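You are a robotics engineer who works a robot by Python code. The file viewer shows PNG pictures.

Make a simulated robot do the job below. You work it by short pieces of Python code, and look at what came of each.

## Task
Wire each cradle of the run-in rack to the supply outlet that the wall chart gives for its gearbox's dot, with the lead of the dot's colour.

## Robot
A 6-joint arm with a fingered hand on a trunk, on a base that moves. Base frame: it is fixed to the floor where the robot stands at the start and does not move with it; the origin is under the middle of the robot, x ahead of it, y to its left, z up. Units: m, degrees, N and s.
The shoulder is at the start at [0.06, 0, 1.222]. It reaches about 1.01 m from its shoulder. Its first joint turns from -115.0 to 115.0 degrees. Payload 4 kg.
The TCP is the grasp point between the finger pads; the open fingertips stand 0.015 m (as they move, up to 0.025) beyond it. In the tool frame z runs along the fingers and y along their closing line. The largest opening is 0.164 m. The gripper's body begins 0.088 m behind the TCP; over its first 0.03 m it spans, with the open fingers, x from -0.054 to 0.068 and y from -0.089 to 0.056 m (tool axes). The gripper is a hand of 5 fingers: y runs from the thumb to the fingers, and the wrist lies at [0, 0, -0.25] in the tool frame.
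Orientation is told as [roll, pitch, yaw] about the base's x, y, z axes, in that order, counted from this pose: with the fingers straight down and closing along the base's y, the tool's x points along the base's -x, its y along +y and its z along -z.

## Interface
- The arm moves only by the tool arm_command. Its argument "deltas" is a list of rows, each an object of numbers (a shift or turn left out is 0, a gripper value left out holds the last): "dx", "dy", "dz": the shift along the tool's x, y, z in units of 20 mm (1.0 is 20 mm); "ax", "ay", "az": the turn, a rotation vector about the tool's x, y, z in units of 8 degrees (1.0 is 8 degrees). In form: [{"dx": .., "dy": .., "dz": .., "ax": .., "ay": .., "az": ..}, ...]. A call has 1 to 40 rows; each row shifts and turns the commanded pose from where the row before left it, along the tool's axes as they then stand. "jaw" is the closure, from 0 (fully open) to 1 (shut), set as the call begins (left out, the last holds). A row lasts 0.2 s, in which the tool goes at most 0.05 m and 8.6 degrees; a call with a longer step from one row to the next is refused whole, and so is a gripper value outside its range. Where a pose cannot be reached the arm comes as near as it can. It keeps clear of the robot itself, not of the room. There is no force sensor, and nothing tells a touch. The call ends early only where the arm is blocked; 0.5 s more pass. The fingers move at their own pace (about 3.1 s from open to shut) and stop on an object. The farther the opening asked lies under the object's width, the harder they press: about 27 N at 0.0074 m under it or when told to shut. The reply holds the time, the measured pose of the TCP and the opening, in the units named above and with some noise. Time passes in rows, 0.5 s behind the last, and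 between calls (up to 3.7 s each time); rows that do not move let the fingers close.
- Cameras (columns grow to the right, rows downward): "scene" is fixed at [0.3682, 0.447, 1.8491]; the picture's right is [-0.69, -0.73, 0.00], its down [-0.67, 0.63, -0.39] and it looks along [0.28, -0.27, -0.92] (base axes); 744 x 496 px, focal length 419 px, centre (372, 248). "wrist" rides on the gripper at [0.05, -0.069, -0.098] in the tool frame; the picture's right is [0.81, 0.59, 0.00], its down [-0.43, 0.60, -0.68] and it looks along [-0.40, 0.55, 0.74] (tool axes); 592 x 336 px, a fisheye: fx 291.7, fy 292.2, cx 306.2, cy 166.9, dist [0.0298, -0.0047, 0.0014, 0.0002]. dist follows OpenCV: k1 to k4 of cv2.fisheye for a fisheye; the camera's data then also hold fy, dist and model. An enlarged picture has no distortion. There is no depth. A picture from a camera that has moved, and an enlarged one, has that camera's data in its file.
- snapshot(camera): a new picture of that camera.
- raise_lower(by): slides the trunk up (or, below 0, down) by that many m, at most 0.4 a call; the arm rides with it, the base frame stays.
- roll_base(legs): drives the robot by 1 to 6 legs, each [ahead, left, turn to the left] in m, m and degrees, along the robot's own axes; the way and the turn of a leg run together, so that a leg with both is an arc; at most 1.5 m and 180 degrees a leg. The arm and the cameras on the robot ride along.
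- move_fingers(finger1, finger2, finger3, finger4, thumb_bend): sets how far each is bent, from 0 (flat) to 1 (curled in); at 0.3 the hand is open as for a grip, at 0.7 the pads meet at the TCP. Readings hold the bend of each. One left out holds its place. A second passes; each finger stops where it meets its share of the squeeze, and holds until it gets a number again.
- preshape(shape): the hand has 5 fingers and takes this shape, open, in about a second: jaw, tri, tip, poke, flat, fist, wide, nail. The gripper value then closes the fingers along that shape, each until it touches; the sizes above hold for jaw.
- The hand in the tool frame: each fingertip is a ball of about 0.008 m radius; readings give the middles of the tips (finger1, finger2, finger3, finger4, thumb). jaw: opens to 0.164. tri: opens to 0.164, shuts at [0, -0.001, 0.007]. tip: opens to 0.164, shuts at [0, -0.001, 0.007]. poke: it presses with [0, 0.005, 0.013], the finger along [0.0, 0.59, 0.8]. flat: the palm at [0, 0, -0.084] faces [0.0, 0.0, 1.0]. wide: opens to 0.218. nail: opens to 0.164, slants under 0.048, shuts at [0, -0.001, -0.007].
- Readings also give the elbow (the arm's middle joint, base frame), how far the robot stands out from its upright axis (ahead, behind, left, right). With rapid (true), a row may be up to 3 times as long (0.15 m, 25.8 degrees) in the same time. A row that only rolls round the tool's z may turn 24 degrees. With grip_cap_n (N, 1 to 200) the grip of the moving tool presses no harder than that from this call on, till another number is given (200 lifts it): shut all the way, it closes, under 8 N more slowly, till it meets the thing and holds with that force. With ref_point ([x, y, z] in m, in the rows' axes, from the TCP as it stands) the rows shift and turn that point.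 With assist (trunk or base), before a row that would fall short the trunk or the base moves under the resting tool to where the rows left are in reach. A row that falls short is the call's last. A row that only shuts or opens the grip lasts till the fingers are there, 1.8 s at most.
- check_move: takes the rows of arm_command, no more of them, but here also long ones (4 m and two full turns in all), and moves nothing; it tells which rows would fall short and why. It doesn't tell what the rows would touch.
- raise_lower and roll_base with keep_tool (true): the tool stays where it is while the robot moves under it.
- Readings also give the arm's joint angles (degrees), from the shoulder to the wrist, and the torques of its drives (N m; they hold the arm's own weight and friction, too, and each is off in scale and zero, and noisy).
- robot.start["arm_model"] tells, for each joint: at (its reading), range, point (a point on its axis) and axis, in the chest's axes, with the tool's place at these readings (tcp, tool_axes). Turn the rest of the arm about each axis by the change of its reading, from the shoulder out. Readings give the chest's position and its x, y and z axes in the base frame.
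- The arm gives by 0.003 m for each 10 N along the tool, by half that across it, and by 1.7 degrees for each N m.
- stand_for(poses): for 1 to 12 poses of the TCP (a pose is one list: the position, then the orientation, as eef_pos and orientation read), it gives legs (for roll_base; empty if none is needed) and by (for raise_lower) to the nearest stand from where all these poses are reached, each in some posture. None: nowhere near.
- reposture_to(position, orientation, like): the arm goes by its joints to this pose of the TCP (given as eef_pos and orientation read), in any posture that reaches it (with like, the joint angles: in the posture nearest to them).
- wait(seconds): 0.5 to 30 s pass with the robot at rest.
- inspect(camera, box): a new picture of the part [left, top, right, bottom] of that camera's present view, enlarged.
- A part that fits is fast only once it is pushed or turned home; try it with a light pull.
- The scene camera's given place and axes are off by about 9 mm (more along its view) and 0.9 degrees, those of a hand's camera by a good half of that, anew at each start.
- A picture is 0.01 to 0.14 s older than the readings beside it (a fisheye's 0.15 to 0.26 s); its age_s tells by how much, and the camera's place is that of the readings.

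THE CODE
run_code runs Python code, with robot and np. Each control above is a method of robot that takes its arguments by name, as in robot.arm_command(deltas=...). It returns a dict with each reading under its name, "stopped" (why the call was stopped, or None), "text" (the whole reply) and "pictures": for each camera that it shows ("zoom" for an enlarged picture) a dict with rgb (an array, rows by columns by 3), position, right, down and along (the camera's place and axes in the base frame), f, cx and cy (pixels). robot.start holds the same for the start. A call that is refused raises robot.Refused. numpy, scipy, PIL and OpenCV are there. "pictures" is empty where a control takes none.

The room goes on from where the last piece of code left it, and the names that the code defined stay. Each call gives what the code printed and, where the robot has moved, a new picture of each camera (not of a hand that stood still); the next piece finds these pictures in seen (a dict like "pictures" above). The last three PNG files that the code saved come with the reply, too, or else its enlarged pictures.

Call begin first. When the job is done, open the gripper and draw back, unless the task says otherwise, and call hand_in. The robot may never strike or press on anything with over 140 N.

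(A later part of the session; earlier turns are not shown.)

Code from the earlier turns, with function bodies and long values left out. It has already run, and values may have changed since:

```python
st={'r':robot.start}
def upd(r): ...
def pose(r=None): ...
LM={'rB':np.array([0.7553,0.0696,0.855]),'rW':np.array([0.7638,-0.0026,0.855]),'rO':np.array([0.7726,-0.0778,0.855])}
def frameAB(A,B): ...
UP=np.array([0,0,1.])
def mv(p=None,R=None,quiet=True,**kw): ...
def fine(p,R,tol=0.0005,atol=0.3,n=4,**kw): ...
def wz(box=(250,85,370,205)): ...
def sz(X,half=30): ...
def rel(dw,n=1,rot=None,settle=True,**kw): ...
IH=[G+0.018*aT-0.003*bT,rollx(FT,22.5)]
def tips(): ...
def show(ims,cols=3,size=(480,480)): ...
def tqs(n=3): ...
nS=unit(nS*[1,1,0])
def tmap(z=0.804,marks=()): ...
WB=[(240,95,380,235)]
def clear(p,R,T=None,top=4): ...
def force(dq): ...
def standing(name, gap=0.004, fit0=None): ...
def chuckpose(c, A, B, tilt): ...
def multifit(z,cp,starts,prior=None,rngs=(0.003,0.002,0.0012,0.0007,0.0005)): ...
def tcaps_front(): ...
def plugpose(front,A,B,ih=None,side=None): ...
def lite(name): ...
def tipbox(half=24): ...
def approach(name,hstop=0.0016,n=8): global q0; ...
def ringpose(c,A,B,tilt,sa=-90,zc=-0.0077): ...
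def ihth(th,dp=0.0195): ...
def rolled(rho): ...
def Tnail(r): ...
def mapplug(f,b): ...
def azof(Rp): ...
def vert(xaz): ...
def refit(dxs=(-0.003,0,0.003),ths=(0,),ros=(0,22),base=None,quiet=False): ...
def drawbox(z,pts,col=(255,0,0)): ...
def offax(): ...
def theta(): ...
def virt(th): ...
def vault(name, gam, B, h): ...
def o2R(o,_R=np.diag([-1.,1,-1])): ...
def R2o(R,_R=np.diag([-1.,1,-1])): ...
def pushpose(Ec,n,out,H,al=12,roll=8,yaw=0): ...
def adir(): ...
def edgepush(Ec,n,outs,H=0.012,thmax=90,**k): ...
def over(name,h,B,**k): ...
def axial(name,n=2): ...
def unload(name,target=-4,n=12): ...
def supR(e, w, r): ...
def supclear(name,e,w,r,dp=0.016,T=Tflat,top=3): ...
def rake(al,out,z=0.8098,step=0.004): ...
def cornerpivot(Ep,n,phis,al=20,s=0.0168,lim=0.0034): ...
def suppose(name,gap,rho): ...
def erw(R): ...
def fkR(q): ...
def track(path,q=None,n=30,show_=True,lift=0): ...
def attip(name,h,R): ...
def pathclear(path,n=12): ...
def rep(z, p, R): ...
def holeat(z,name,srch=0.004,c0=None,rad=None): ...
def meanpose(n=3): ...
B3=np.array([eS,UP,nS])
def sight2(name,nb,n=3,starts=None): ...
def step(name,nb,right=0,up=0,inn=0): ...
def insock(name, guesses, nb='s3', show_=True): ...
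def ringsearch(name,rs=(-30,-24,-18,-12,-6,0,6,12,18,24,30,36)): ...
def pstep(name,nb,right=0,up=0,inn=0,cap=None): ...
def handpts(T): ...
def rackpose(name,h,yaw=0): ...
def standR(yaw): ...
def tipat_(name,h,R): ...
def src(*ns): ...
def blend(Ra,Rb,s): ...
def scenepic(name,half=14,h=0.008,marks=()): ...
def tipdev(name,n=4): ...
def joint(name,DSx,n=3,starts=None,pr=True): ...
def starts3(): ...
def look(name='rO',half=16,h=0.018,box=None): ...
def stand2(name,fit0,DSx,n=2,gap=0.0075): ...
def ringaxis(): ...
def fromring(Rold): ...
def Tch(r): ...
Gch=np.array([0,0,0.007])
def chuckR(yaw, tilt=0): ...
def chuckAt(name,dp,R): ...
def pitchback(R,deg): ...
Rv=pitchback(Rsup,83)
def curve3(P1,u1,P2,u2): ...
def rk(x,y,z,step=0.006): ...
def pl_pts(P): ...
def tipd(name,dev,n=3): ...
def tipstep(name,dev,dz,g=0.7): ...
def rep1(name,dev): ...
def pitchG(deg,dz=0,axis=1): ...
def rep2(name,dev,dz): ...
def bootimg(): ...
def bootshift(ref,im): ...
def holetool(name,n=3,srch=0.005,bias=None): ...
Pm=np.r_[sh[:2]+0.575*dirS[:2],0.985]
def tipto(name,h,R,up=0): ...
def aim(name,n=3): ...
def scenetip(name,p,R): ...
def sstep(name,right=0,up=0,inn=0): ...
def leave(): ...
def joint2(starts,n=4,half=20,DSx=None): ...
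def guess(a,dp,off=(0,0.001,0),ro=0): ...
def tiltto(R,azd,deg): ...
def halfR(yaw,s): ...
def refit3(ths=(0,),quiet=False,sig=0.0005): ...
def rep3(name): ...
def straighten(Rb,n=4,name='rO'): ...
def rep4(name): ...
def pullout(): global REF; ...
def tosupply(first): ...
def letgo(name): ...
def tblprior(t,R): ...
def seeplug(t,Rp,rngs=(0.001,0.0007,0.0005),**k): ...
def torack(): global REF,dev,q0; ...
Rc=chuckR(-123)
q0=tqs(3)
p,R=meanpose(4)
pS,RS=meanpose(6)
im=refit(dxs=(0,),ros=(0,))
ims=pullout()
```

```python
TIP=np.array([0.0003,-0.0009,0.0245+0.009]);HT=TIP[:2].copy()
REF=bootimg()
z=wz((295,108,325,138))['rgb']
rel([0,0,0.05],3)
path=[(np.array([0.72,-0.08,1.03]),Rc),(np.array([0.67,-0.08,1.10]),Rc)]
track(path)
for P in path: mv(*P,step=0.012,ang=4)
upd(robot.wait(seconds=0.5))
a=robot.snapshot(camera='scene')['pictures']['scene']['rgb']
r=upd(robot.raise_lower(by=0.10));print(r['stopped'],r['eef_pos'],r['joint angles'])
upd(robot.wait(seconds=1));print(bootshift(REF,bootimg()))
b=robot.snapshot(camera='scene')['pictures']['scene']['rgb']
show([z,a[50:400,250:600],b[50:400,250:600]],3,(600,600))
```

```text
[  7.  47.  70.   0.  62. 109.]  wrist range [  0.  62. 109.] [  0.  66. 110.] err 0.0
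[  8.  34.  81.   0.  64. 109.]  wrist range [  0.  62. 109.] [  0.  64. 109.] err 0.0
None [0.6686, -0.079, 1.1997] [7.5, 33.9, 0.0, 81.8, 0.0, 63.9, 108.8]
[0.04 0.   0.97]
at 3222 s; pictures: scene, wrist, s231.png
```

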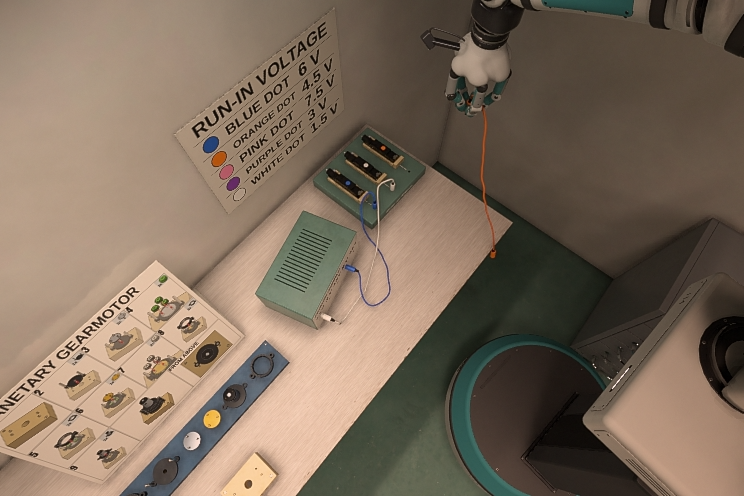

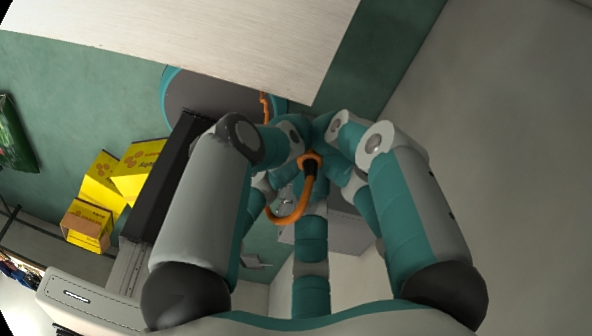

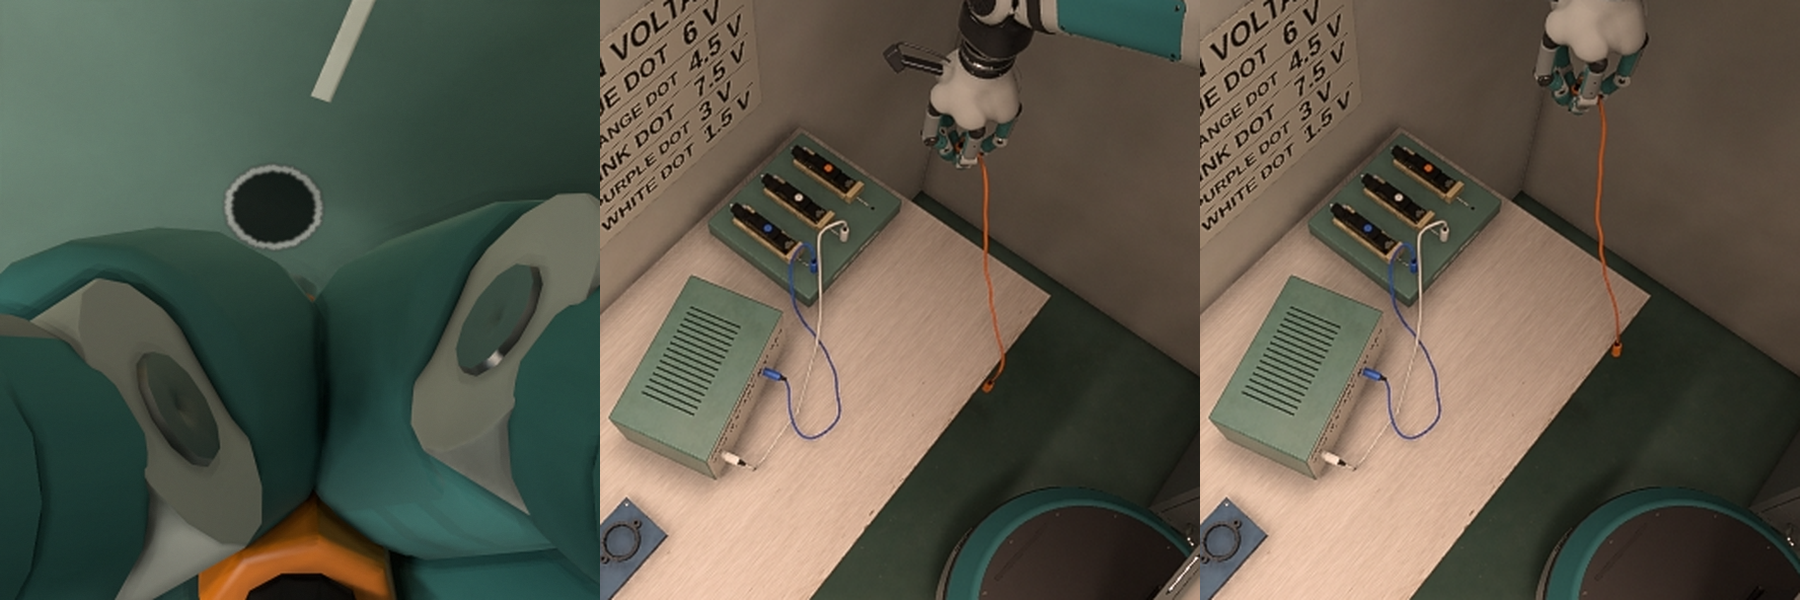

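```python
q0=tqs(2);ims=[]
for i in range(3):
    rel([0.008,0,0.018],4);f=force(tqs(2)-q0);print(np.round(pose()[0],3),np.round(f,1),bootshift(REF,bootimg()))
    ims.append(robot.inspect(camera='scene',box=[400,130,560,290])['pictures']['zoom']['rgb'])
    if np.linalg.norm(f)>4: break
show(ims,3,(600,600))
```

```text
[ 0.676 -0.078  1.218] [-0.1 -0.1 -0.3] [ 0.04 -0.04  0.97]
[ 0.684 -0.08   1.235] [ 0.1 -0.  -0.7] [ 0.04 -0.04  0.97]
[ 0.693 -0.079  1.254] [-0.  -0.1 -1.1] [ 0.04 -0.11  0.96]
at 3231 s; pictures: scene, wrist, s232.png
```

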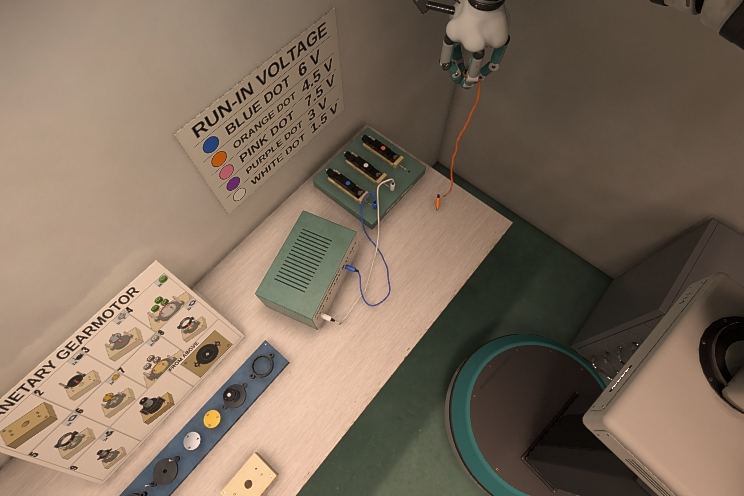

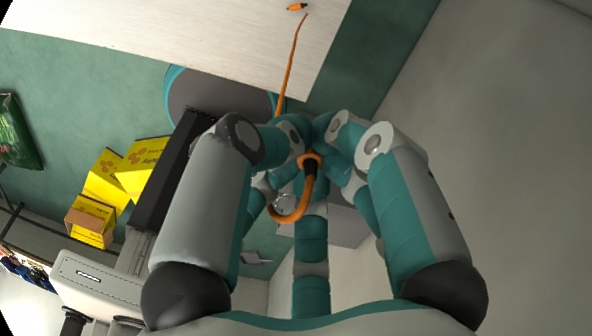

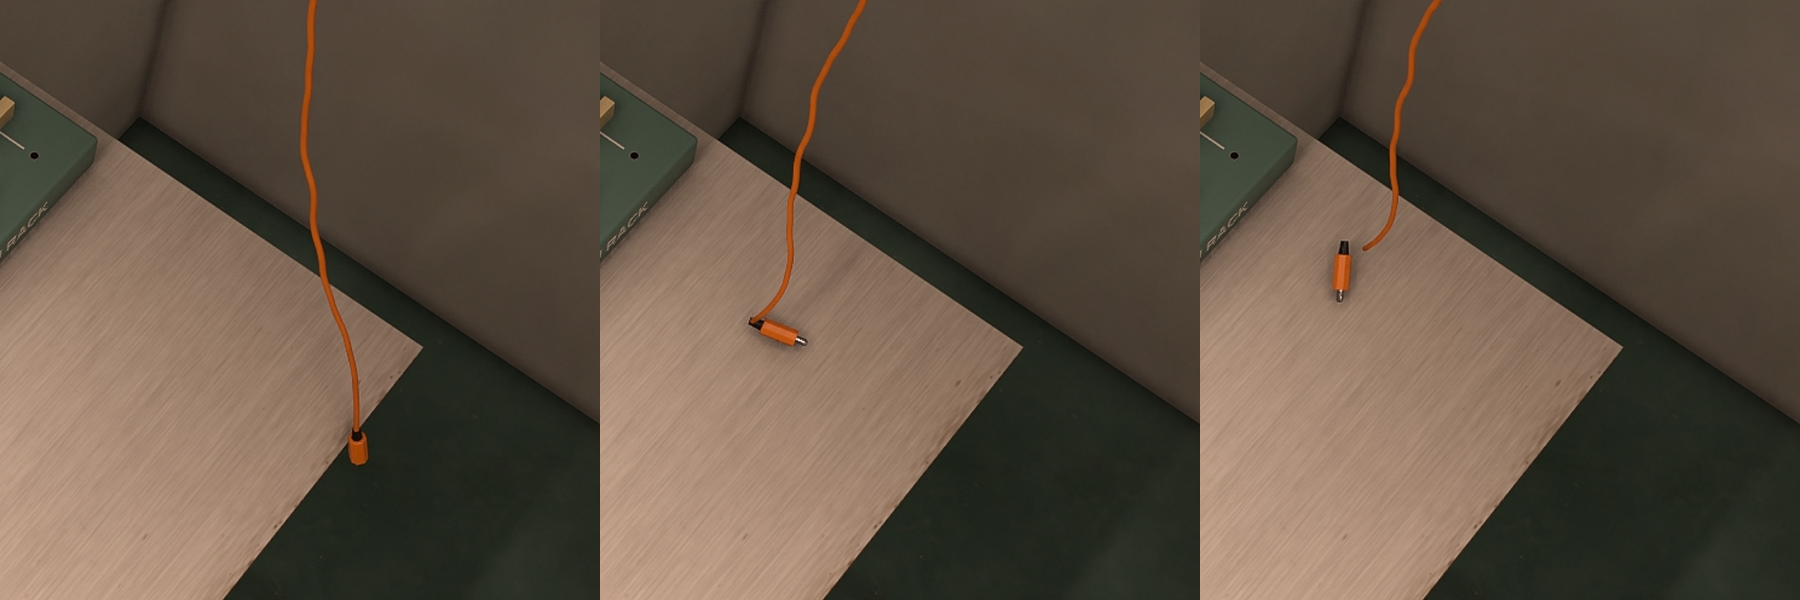

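```python
a=robot.inspect(camera='scene',box=[422,178,462,218])['pictures']['zoom']['rgb']
b=wz((275,0,325,40))['rgb']
upd(robot.wait(seconds=2))
c=robot.inspect(camera='scene',box=[422,178,462,218])['pictures']['zoom']['rgb']
show([a,b,c],3,(600,600))
```

```text
at 3237 s; pictures: scene, wrist, s233.png
```

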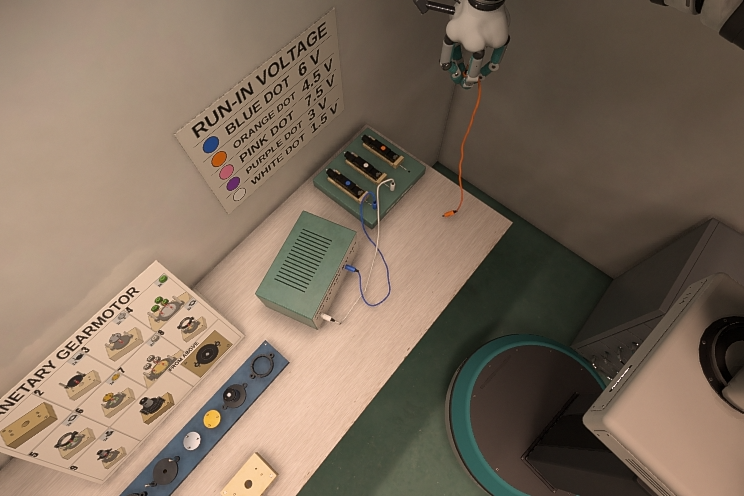

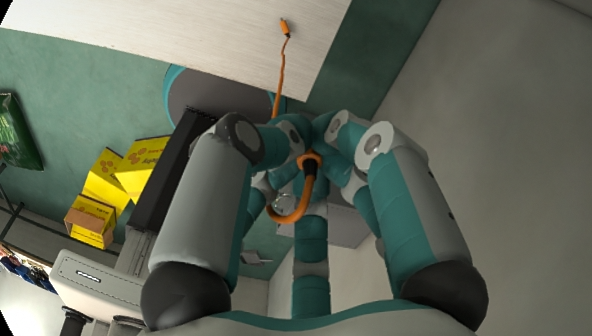

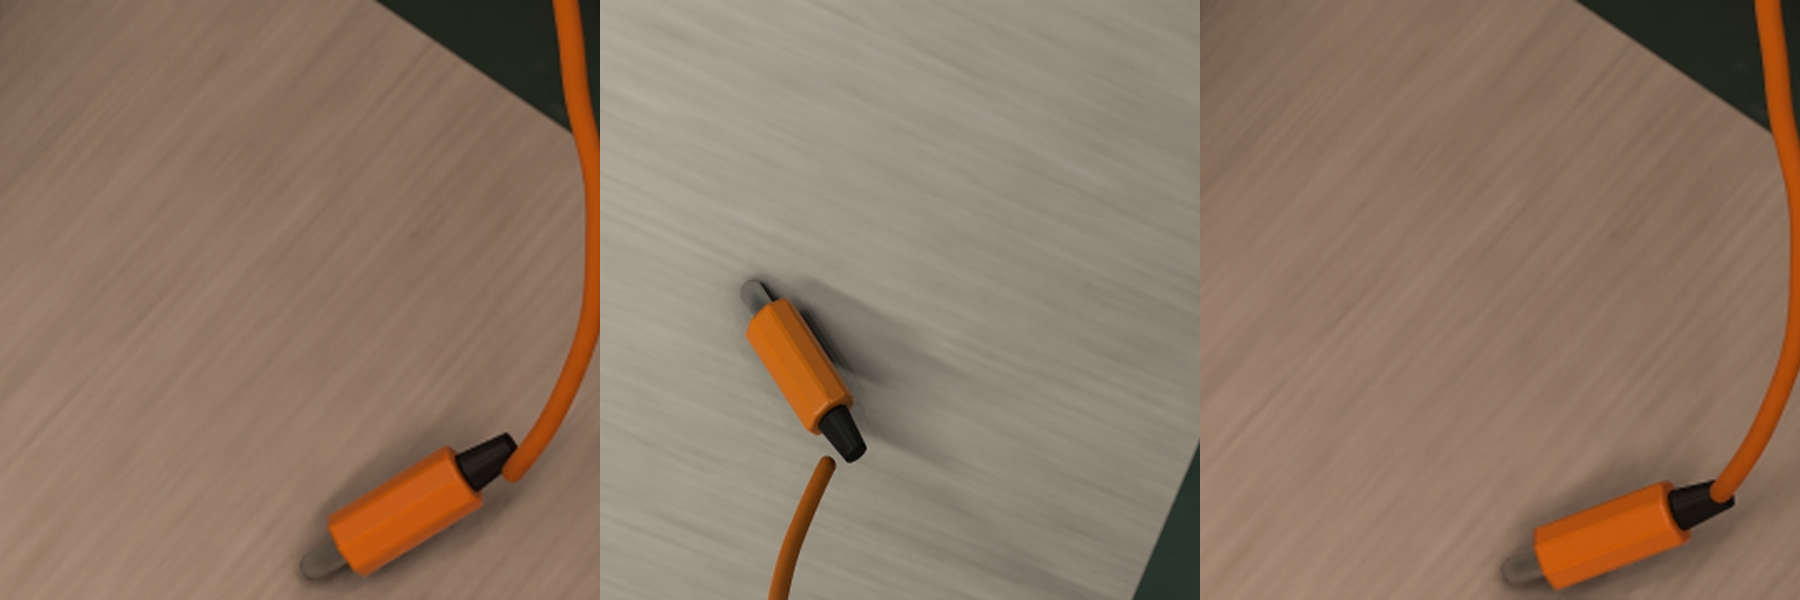

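```python
ims=[]
def sv(): return robot.inspect(camera='scene',box=[300,130,530,360])['pictures']['zoom']['rgb']
Rmid=vert(-12)
for P in [(np.array([0.65,0.03,1.215]),Rc),(np.array([0.615,0.13,1.16]),Rmid)]:
    mv(*P,step=0.010,ang=3)
upd(robot.wait(seconds=0.5));ims.append(sv())
r=upd(robot.raise_lower(by=1.2211-st['r']['chest position'][2],keep_tool=True));print(r['stopped'],r['joint angles'],r['chest position'])
mv(np.array([0.60,0.21,1.08]),Rv,step=0.010,ang=3);upd(robot.wait(seconds=0.5));ims.append(sv())
print(bootshift(REF,bootimg()))
show(ims,2,(700,700))
```

```text
None [-13.0, 24.0, 0.0, 88.5, 0.1, 67.6, 115.0] [0.0023, 0.0024, 1.2257]
[-0.04 -0.11  0.92]
at 3249 s; pictures: scene, wrist, s234.png
```

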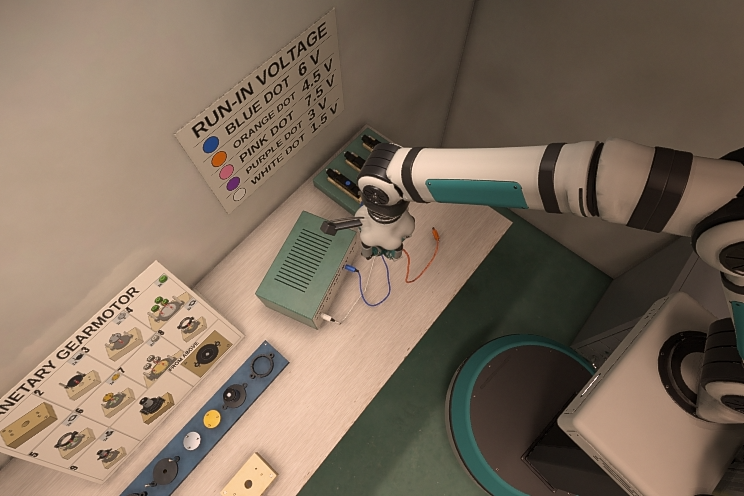

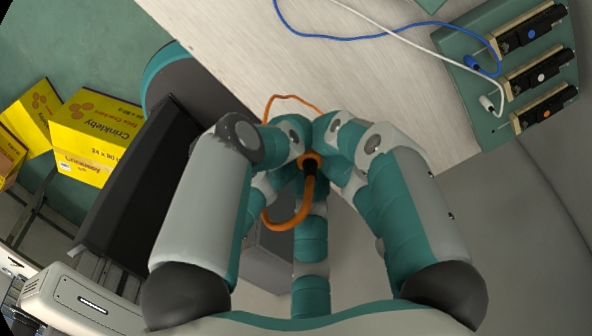

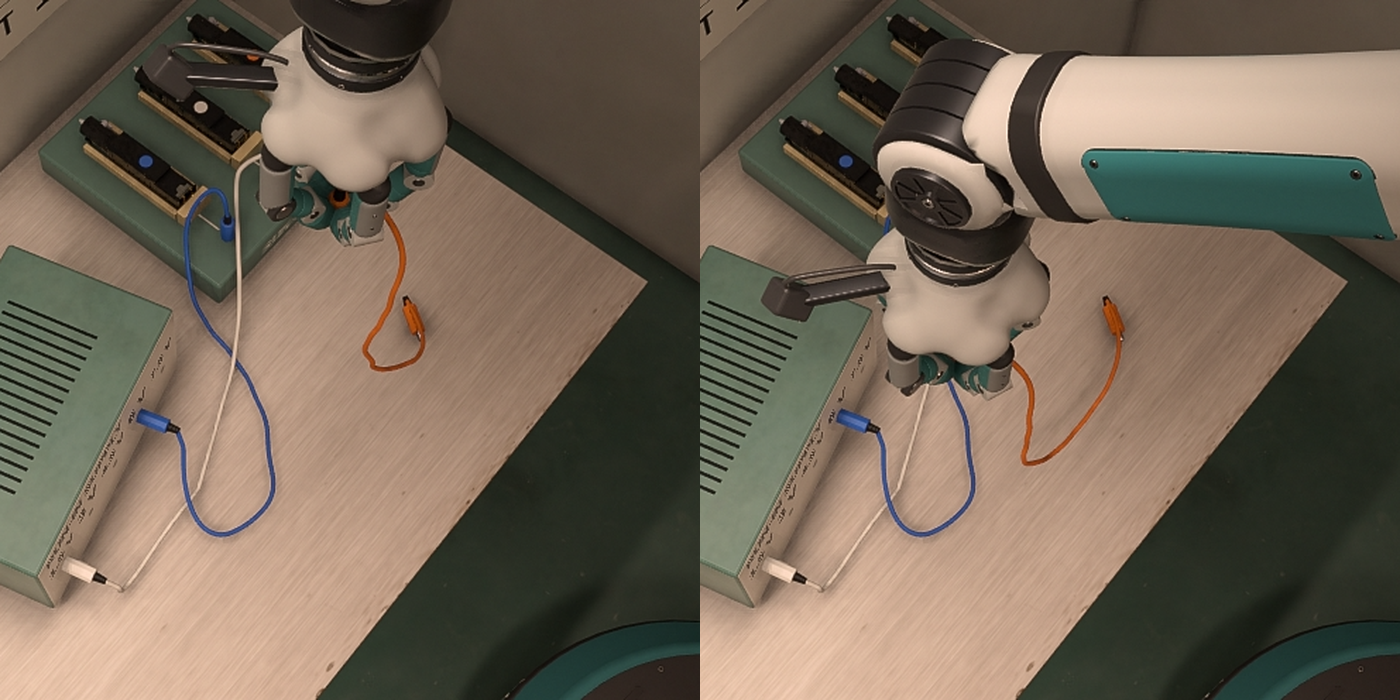

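```python
a=robot.inspect(camera='scene',box=[415,215,455,255])['pictures']['zoom']['rgb']
show([a],1,(700,700));tmap()
```

```text
at 3249 s; pictures: s235.png, s236.png
```

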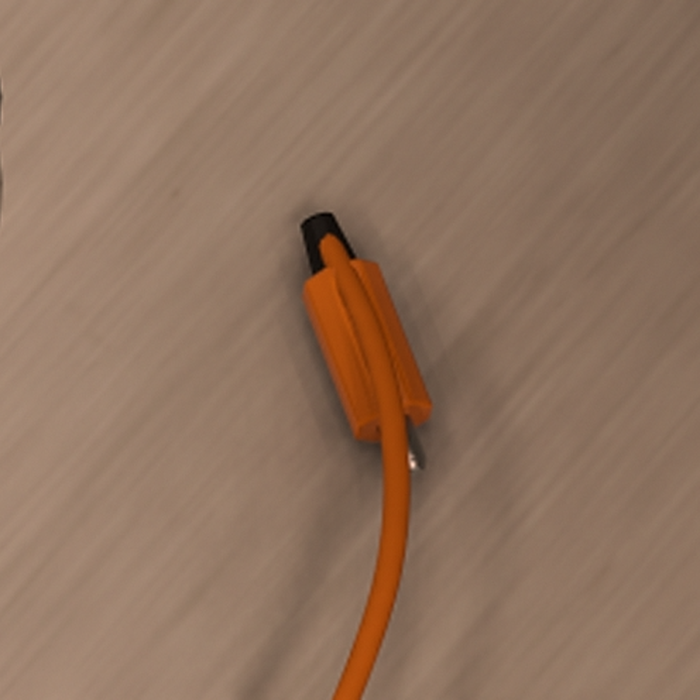

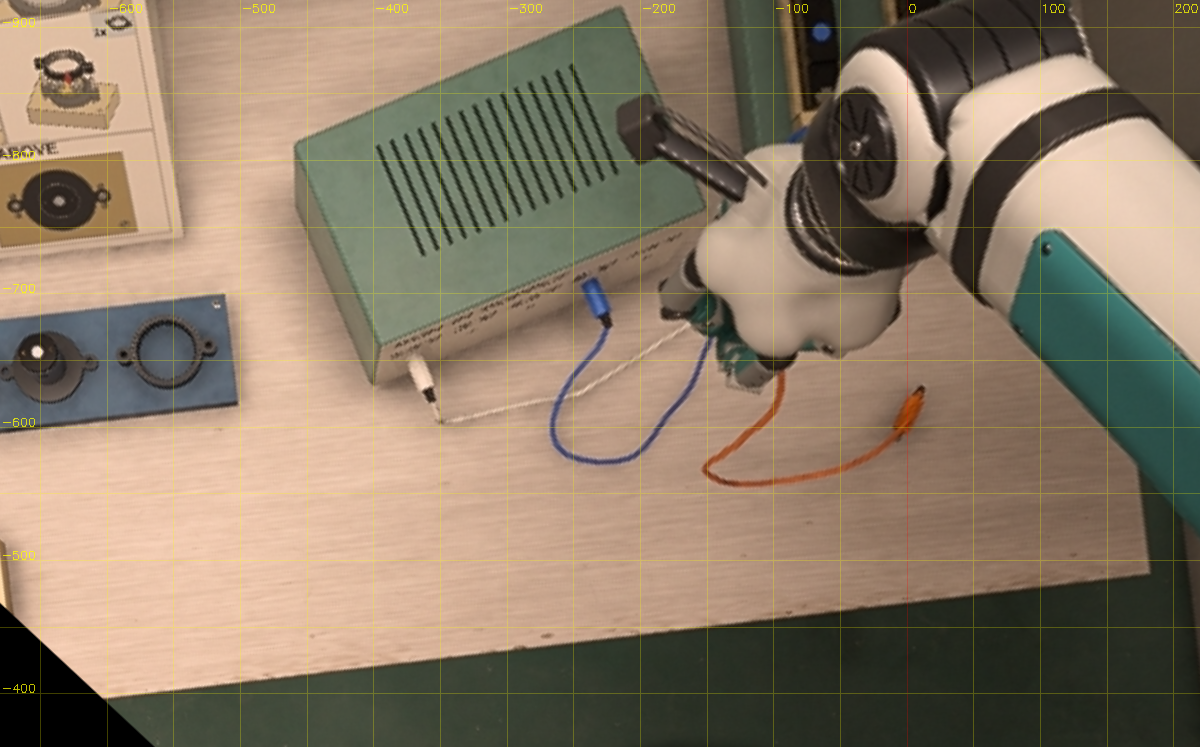

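```python
ims=[]
mv(np.array([0.615,0.13,1.16]),Rmid,step=0.010,ang=3)
r=upd(robot.raise_lower(by=0.15,keep_tool=True));print(r['stopped'],r['joint angles'],r['chest position'])
mv(np.array([0.64,0.03,1.23]),Rmid,step=0.008,ang=3)
mv(np.array([0.655,-0.04,1.30]),Rmid,step=0.008,ang=3);upd(robot.wait(seconds=1));ims.append(robot.inspect(camera='scene',box=[380,110,540,270])['pictures']['zoom']['rgb'])
mv(np.array([0.66,-0.10,1.315]),Rmid,step=0.005,ang=3);upd(robot.wait(seconds=2));ims.append(robot.inspect(camera='scene',box=[380,110,540,270])['pictures']['zoom']['rgb'])
print(bootshift(REF,bootimg()),st['r']['joint angles'])
show(ims,2,(700,700))
```

```text
None [-13.3, 34.5, 0.0, 95.7, -0.3, 49.7, 115.3] [0.0027, 0.0012, 1.3726]
[-0.04 -0.11  0.91] [9.4, 29.8, 0.0, 78.8, -0.2, 71.4, 92.5]
at 3267 s; pictures: scene, wrist, s237.png
```

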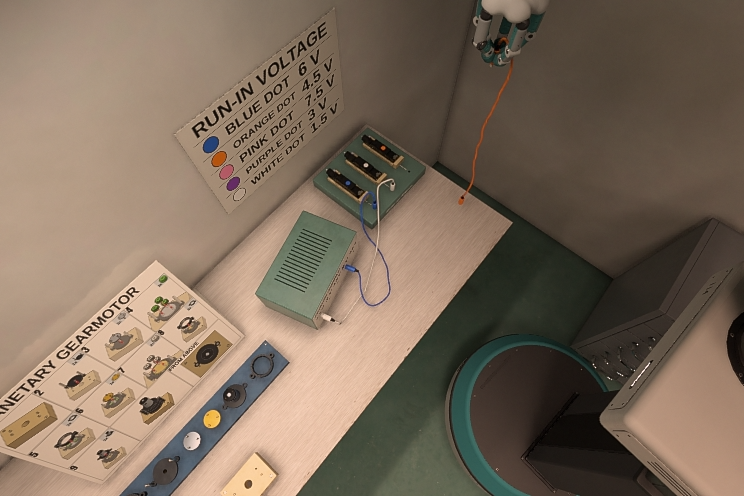

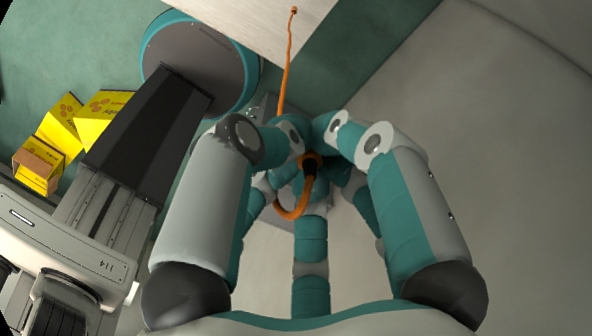

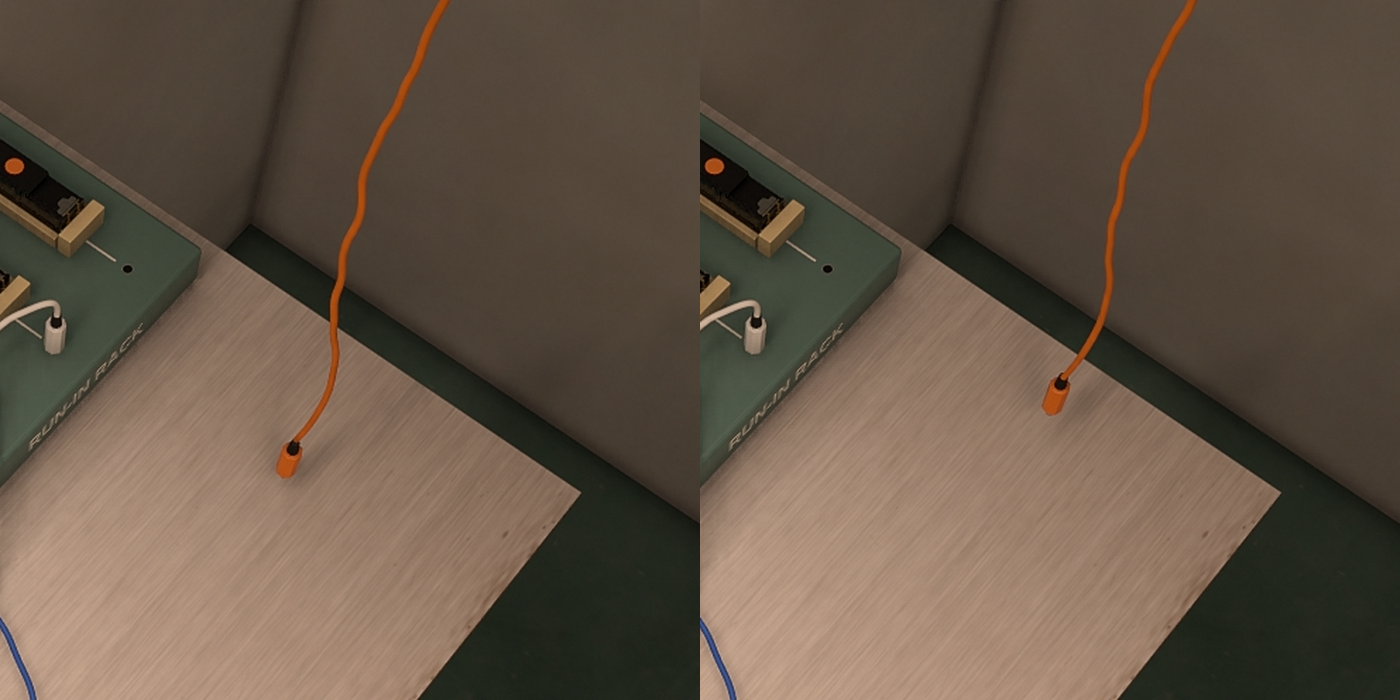

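```python
ims=[]
def sv2(): return robot.inspect(camera='scene',box=[380,140,520,280])['pictures']['zoom']['rgb']
for P in [(0.665,-0.085,1.30),(0.665,-0.035,1.275),(0.66,0.02,1.25),(0.65,0.08,1.215)]:
    mv(np.array(P),Rmid,step=0.006,ang=3);ims.append(sv2())
upd(robot.wait(seconds=1));ims.append(sv2())
show(ims,5)
```

```text
at 3277 s; pictures: scene, wrist, s238.png
```

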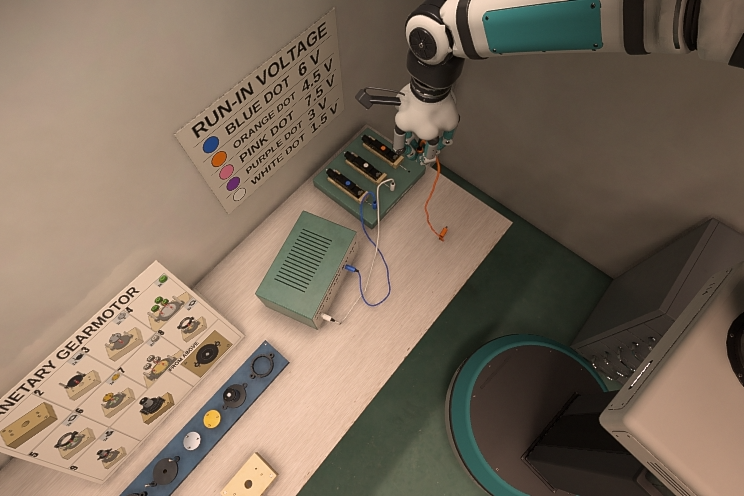

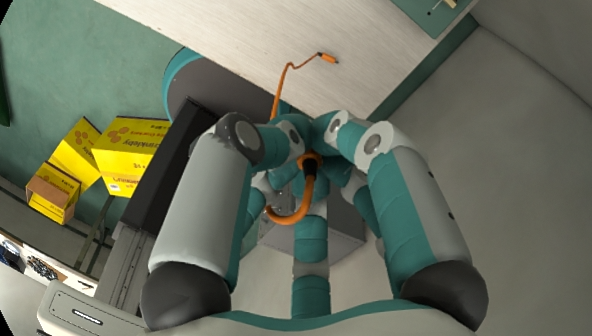

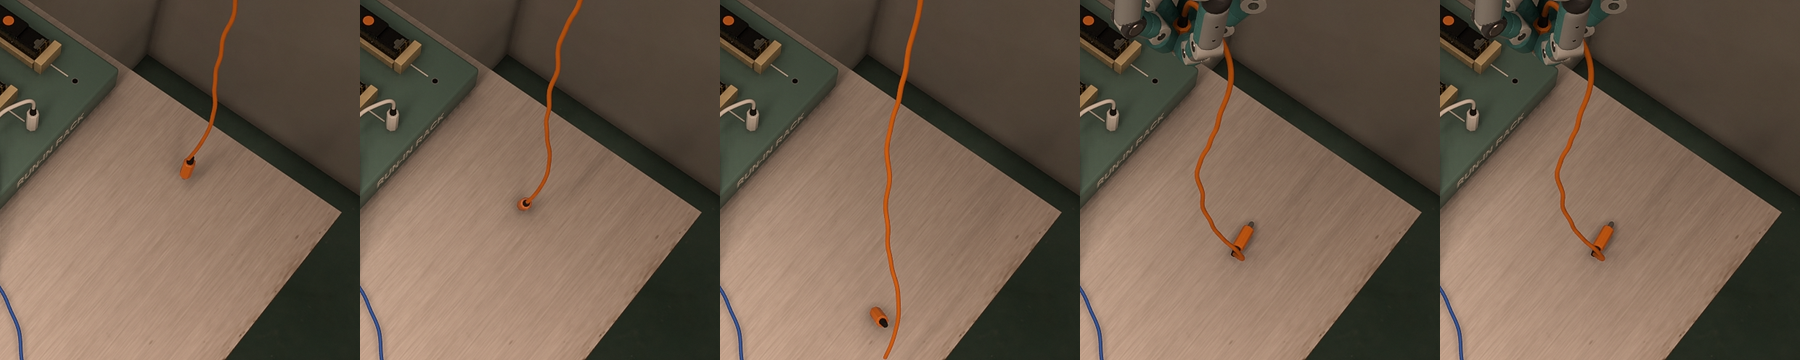

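```python
ims=[]
mv(np.array([0.635,0.15,1.16]),Rmid,step=0.006,ang=3);upd(robot.wait(seconds=0.5));ims.append(sv())
r=upd(robot.raise_lower(by=1.2211-st['r']['chest position'][2],keep_tool=True));print(r['stopped'],r['joint angles'],r['chest position'])
mv(np.array([0.62,0.23,1.08]),Rv,step=0.006,ang=3);upd(robot.wait(seconds=0.5));ims.append(sv())
mv(np.array([0.605,0.27,1.0]),Rv,step=0.006,ang=3);upd(robot.wait(seconds=0.5));ims.append(sv())
print(bootshift(REF,bootimg()))
show(ims,3,(600,600))
```

```text
None [-14.8, 27.9, 0.0, 82.4, -0.3, 69.4, 116.8] [0.0026, 0.0017, 1.2215]
[-0.04 -0.11  0.93]
at 3293 s; pictures: scene, wrist, s239.png
```

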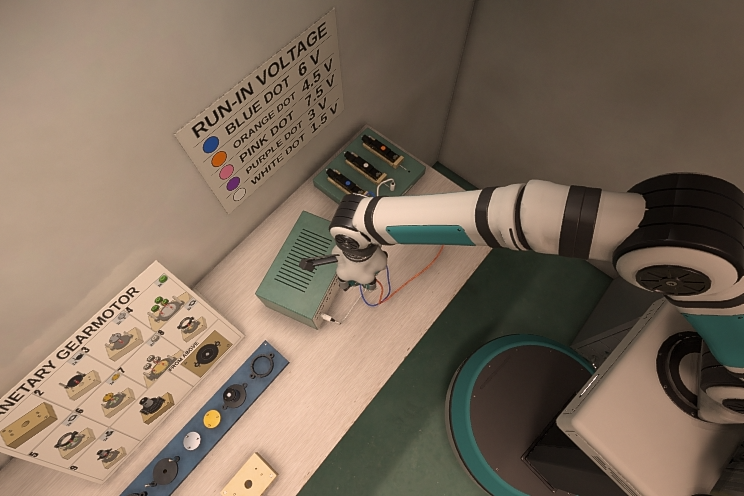

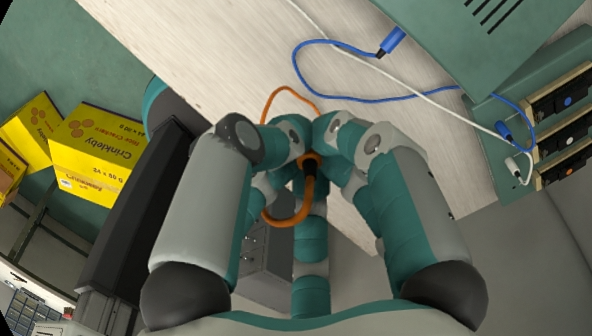

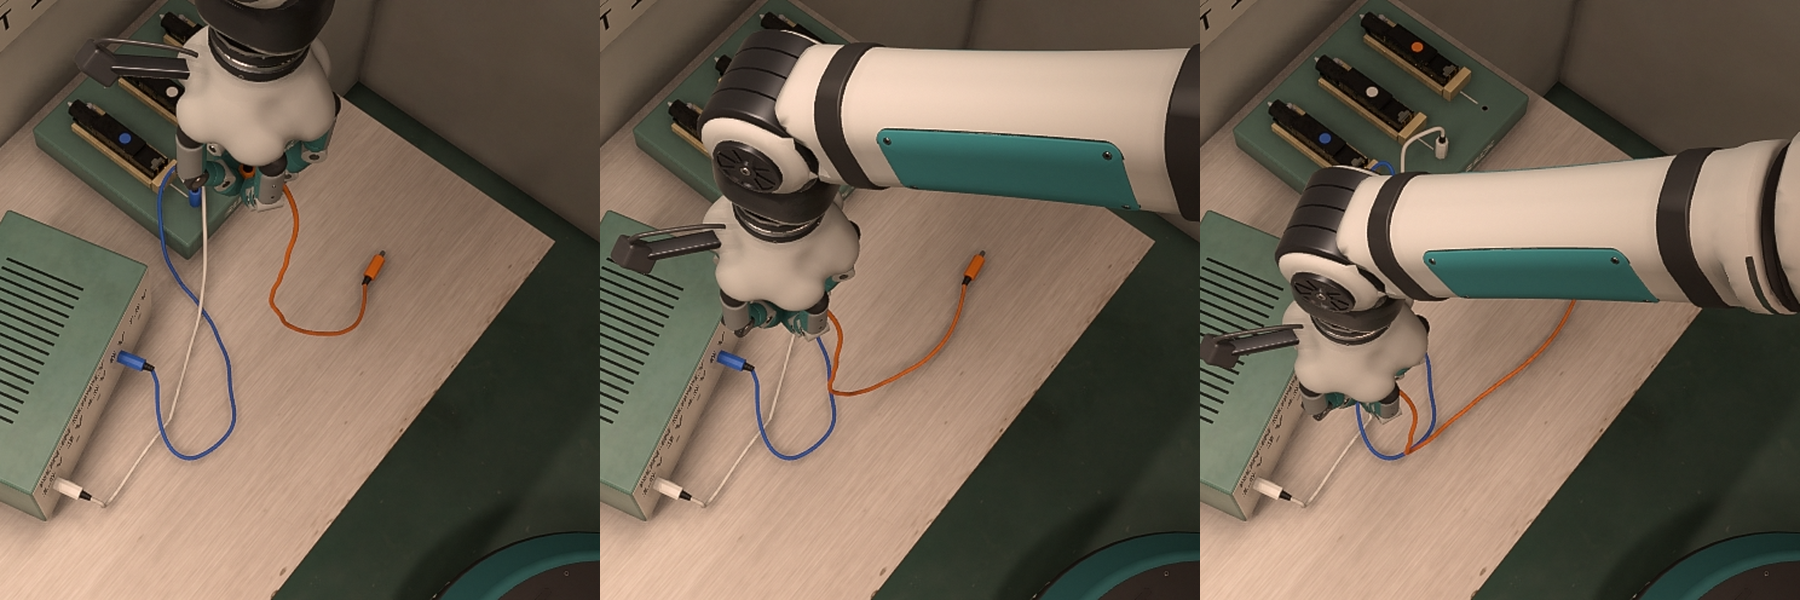

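```python
mv(Pm,Rv,step=0.008,ang=3)
r=upd(robot.raise_lower(by=-0.15,keep_tool=True));print(r['stopped'],r['joint angles'],r['chest position'])
for k,deg in enumerate((68,53,41,29,15,0)):
    r=mv(Pm+[0,0,-0.005*(k+1)],pitchback(supR(7,0,-72),deg),ang=3)
    if r['stopped'] or abs(r['joint angles'][4])>40: print('check',deg,r['joint angles']);break
upd(robot.wait(seconds=0.5));print(r['joint angles'],bootshift(REF,bootimg()))
Rsup=supR(7,0,-72)
for e,w,ro in [(7,0,-72),(6,0,-72),(8,0,-72),(7,0,-60),(7,0,-84),(7,-4,-72)]:
    R_=supR(e,w,ro);print(e,w,ro,clear(*tipto('s4.5',-0.009,R_)))
path=[tipto('s4.5',0.05,Rsup,0.04),tipto('s4.5',0.025,Rsup,0.003),tipto('s4.5',-0.009,Rsup)]
print(pathclear(path));track(path)
```

```text
None [-22.8, 26.1, 0.0, 88.8, -0.3, 64.9, 107.7] [0.0032, 0.0012, 1.0707]
[-23.1, 26.2, 0.0, 139.6, 0.4, -68.7, 107.7] [-0.11 -0.3   0.66]
7 0 -72 [('f2-supply', 6.8), ('f1-supply', 7.1), ('f3k-table', 7.7), ('f2-plugs6', 7.9)]
6 0 -72 [('f3k-table', 6.4), ('f4k-table', 6.8), ('f2-supply', 6.9), ('f1-supply', 7.3)]
8 0 -72 [('f2-supply', 6.8), ('f1-supply', 6.8), ('th-supply', 8.3), ('f2-plugs6', 8.5)]
7 0 -60 [('f2-plugs6', 2.6), ('f3k-table', 3.7), ('f2-supply', 7.1), ('f1-supply', 7.2)]
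7 0 -84 [('f4k-table', 4.4), ('f2-supply', 6.6), ('f1-supply', 7.0), ('f4-table', 8.3)]
7 -4 -72 [('f1-supply', 7.2), ('f2-supply', 7.6), ('th-supply', 7.6), ('f3k-table', 7.7)]
[('f3k-table', 47.7), ('f3k-table', 10.7), ('f2-supply', 6.8)]
[-27.  39. 133.   4. -75. 107.]  wrist range [  0. -75. 107.] [  4. -69. 108.] err 0.0
[-27.  46. 127.   4. -76. 108.]  wrist range [  4. -76. 107.] [  4. -75. 108.] err 0.0
[-27.  48. 121.   4. -72. 107.]  wrist range [  4. -76. 107.] [  4. -72. 108.] err 0.0
at 3308 s; pictures: scene, wrist, 5750_zoom.png
```

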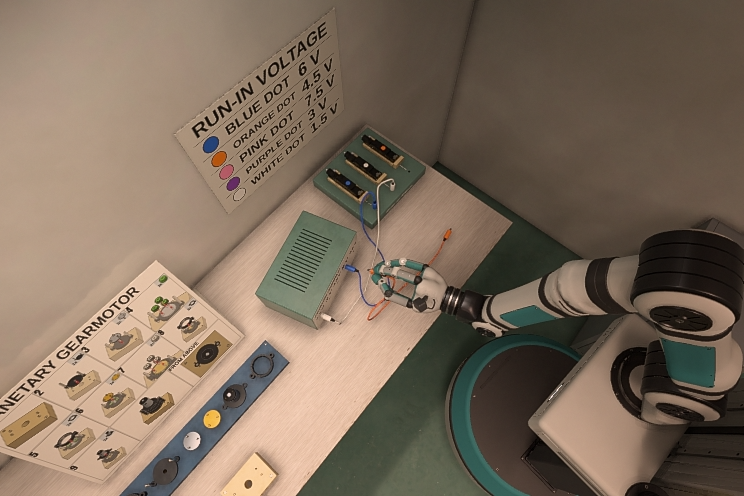

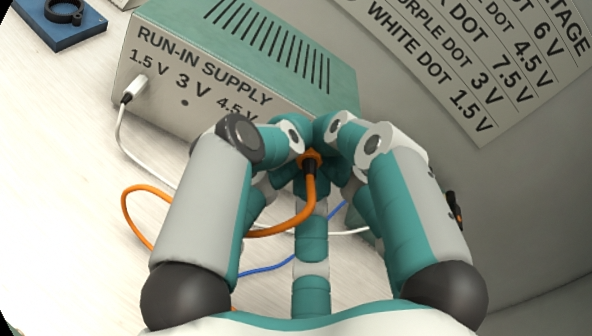

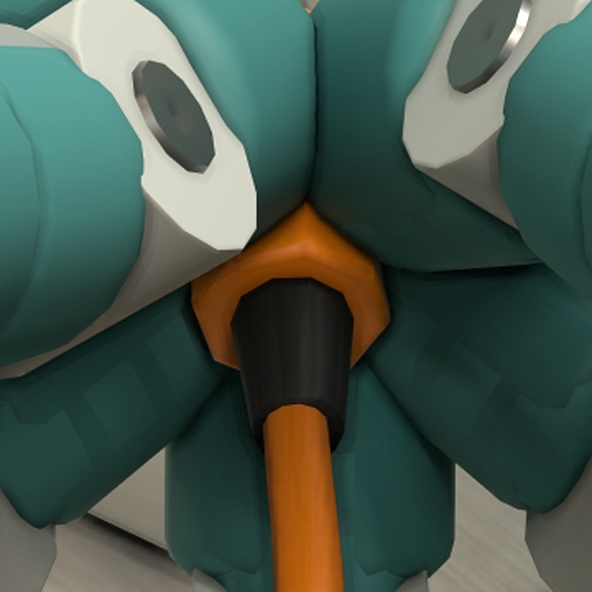

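```python
REF=bootimg()
mv(*tipto('s4.5',0.05,Rsup,0.04),step=0.008,ang=3);upd(robot.wait(seconds=0.5));q0=tqs(3)
a=sv()
mv(*tipto('s4.5',0.022,Rsup,0.008),step=0.005,ang=3);upd(robot.wait(seconds=0.5))
print(np.round(B3@force(tqs(2)-q0),1))
d,im,p,R=aim('s4.5')
show([a,im,sz(LM['s4.5']+0.04*nS,50)['rgb']],3,(600,600))
```

```text
[ 0.1 -0.   1. ]
hole from tip: right -1.9 up -7.2 out -21.7 | kin [ -1.5  -9.8 -21.7] 0.70 [('f3k-table', 17.4), ('f4k-table', 18.0)]
at 3318 s; pictures: scene, wrist, s240.png
```

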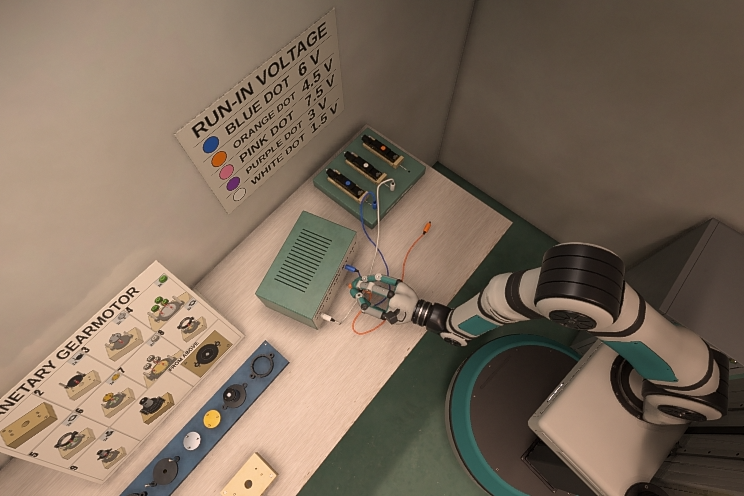

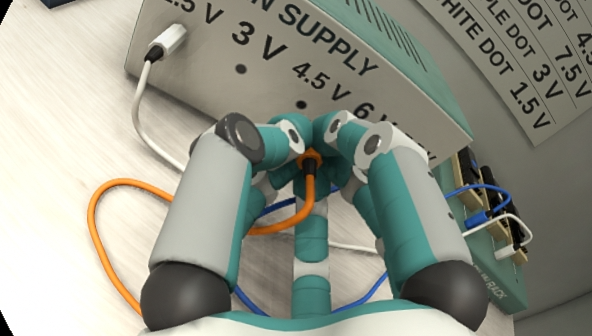

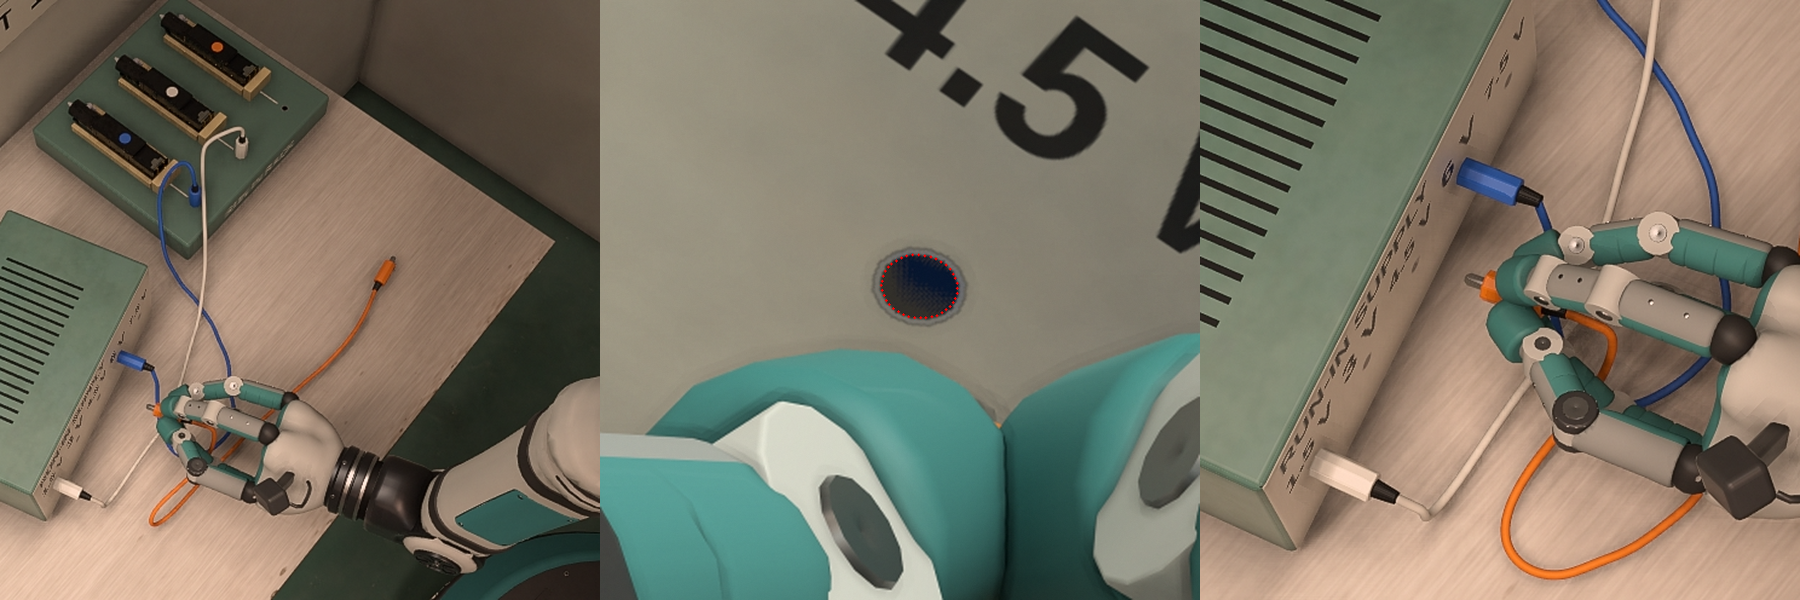

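```python
rel(B3.T@np.array([-1.9,-6.2,-9])/1000,3)
print(np.round(B3@force(tqs(2)-q0),1))
d1,im1,p,R=aim('s4.5');d2,im2,p,R=aim('s4.5')
show([im1,sz(LM['s4.5']+0.03*nS,35)['rgb']],2,(700,700))
```

```text
[0.  0.1 1.8]
hole from tip: right 0.5 up -1.6 out -12.9 | kin [  1.   -2.5 -12.9] 0.70 [('f3k-table', 10.1), ('f4k-table', 10.7)]
hole from tip: right 0.5 up -1.7 out -12.9 | kin [  0.9  -2.5 -12.9] 0.70 [('f3k-table', 10.1), ('f4k-table', 10.7)]
at 3323 s; pictures: scene, wrist, s241.png
```

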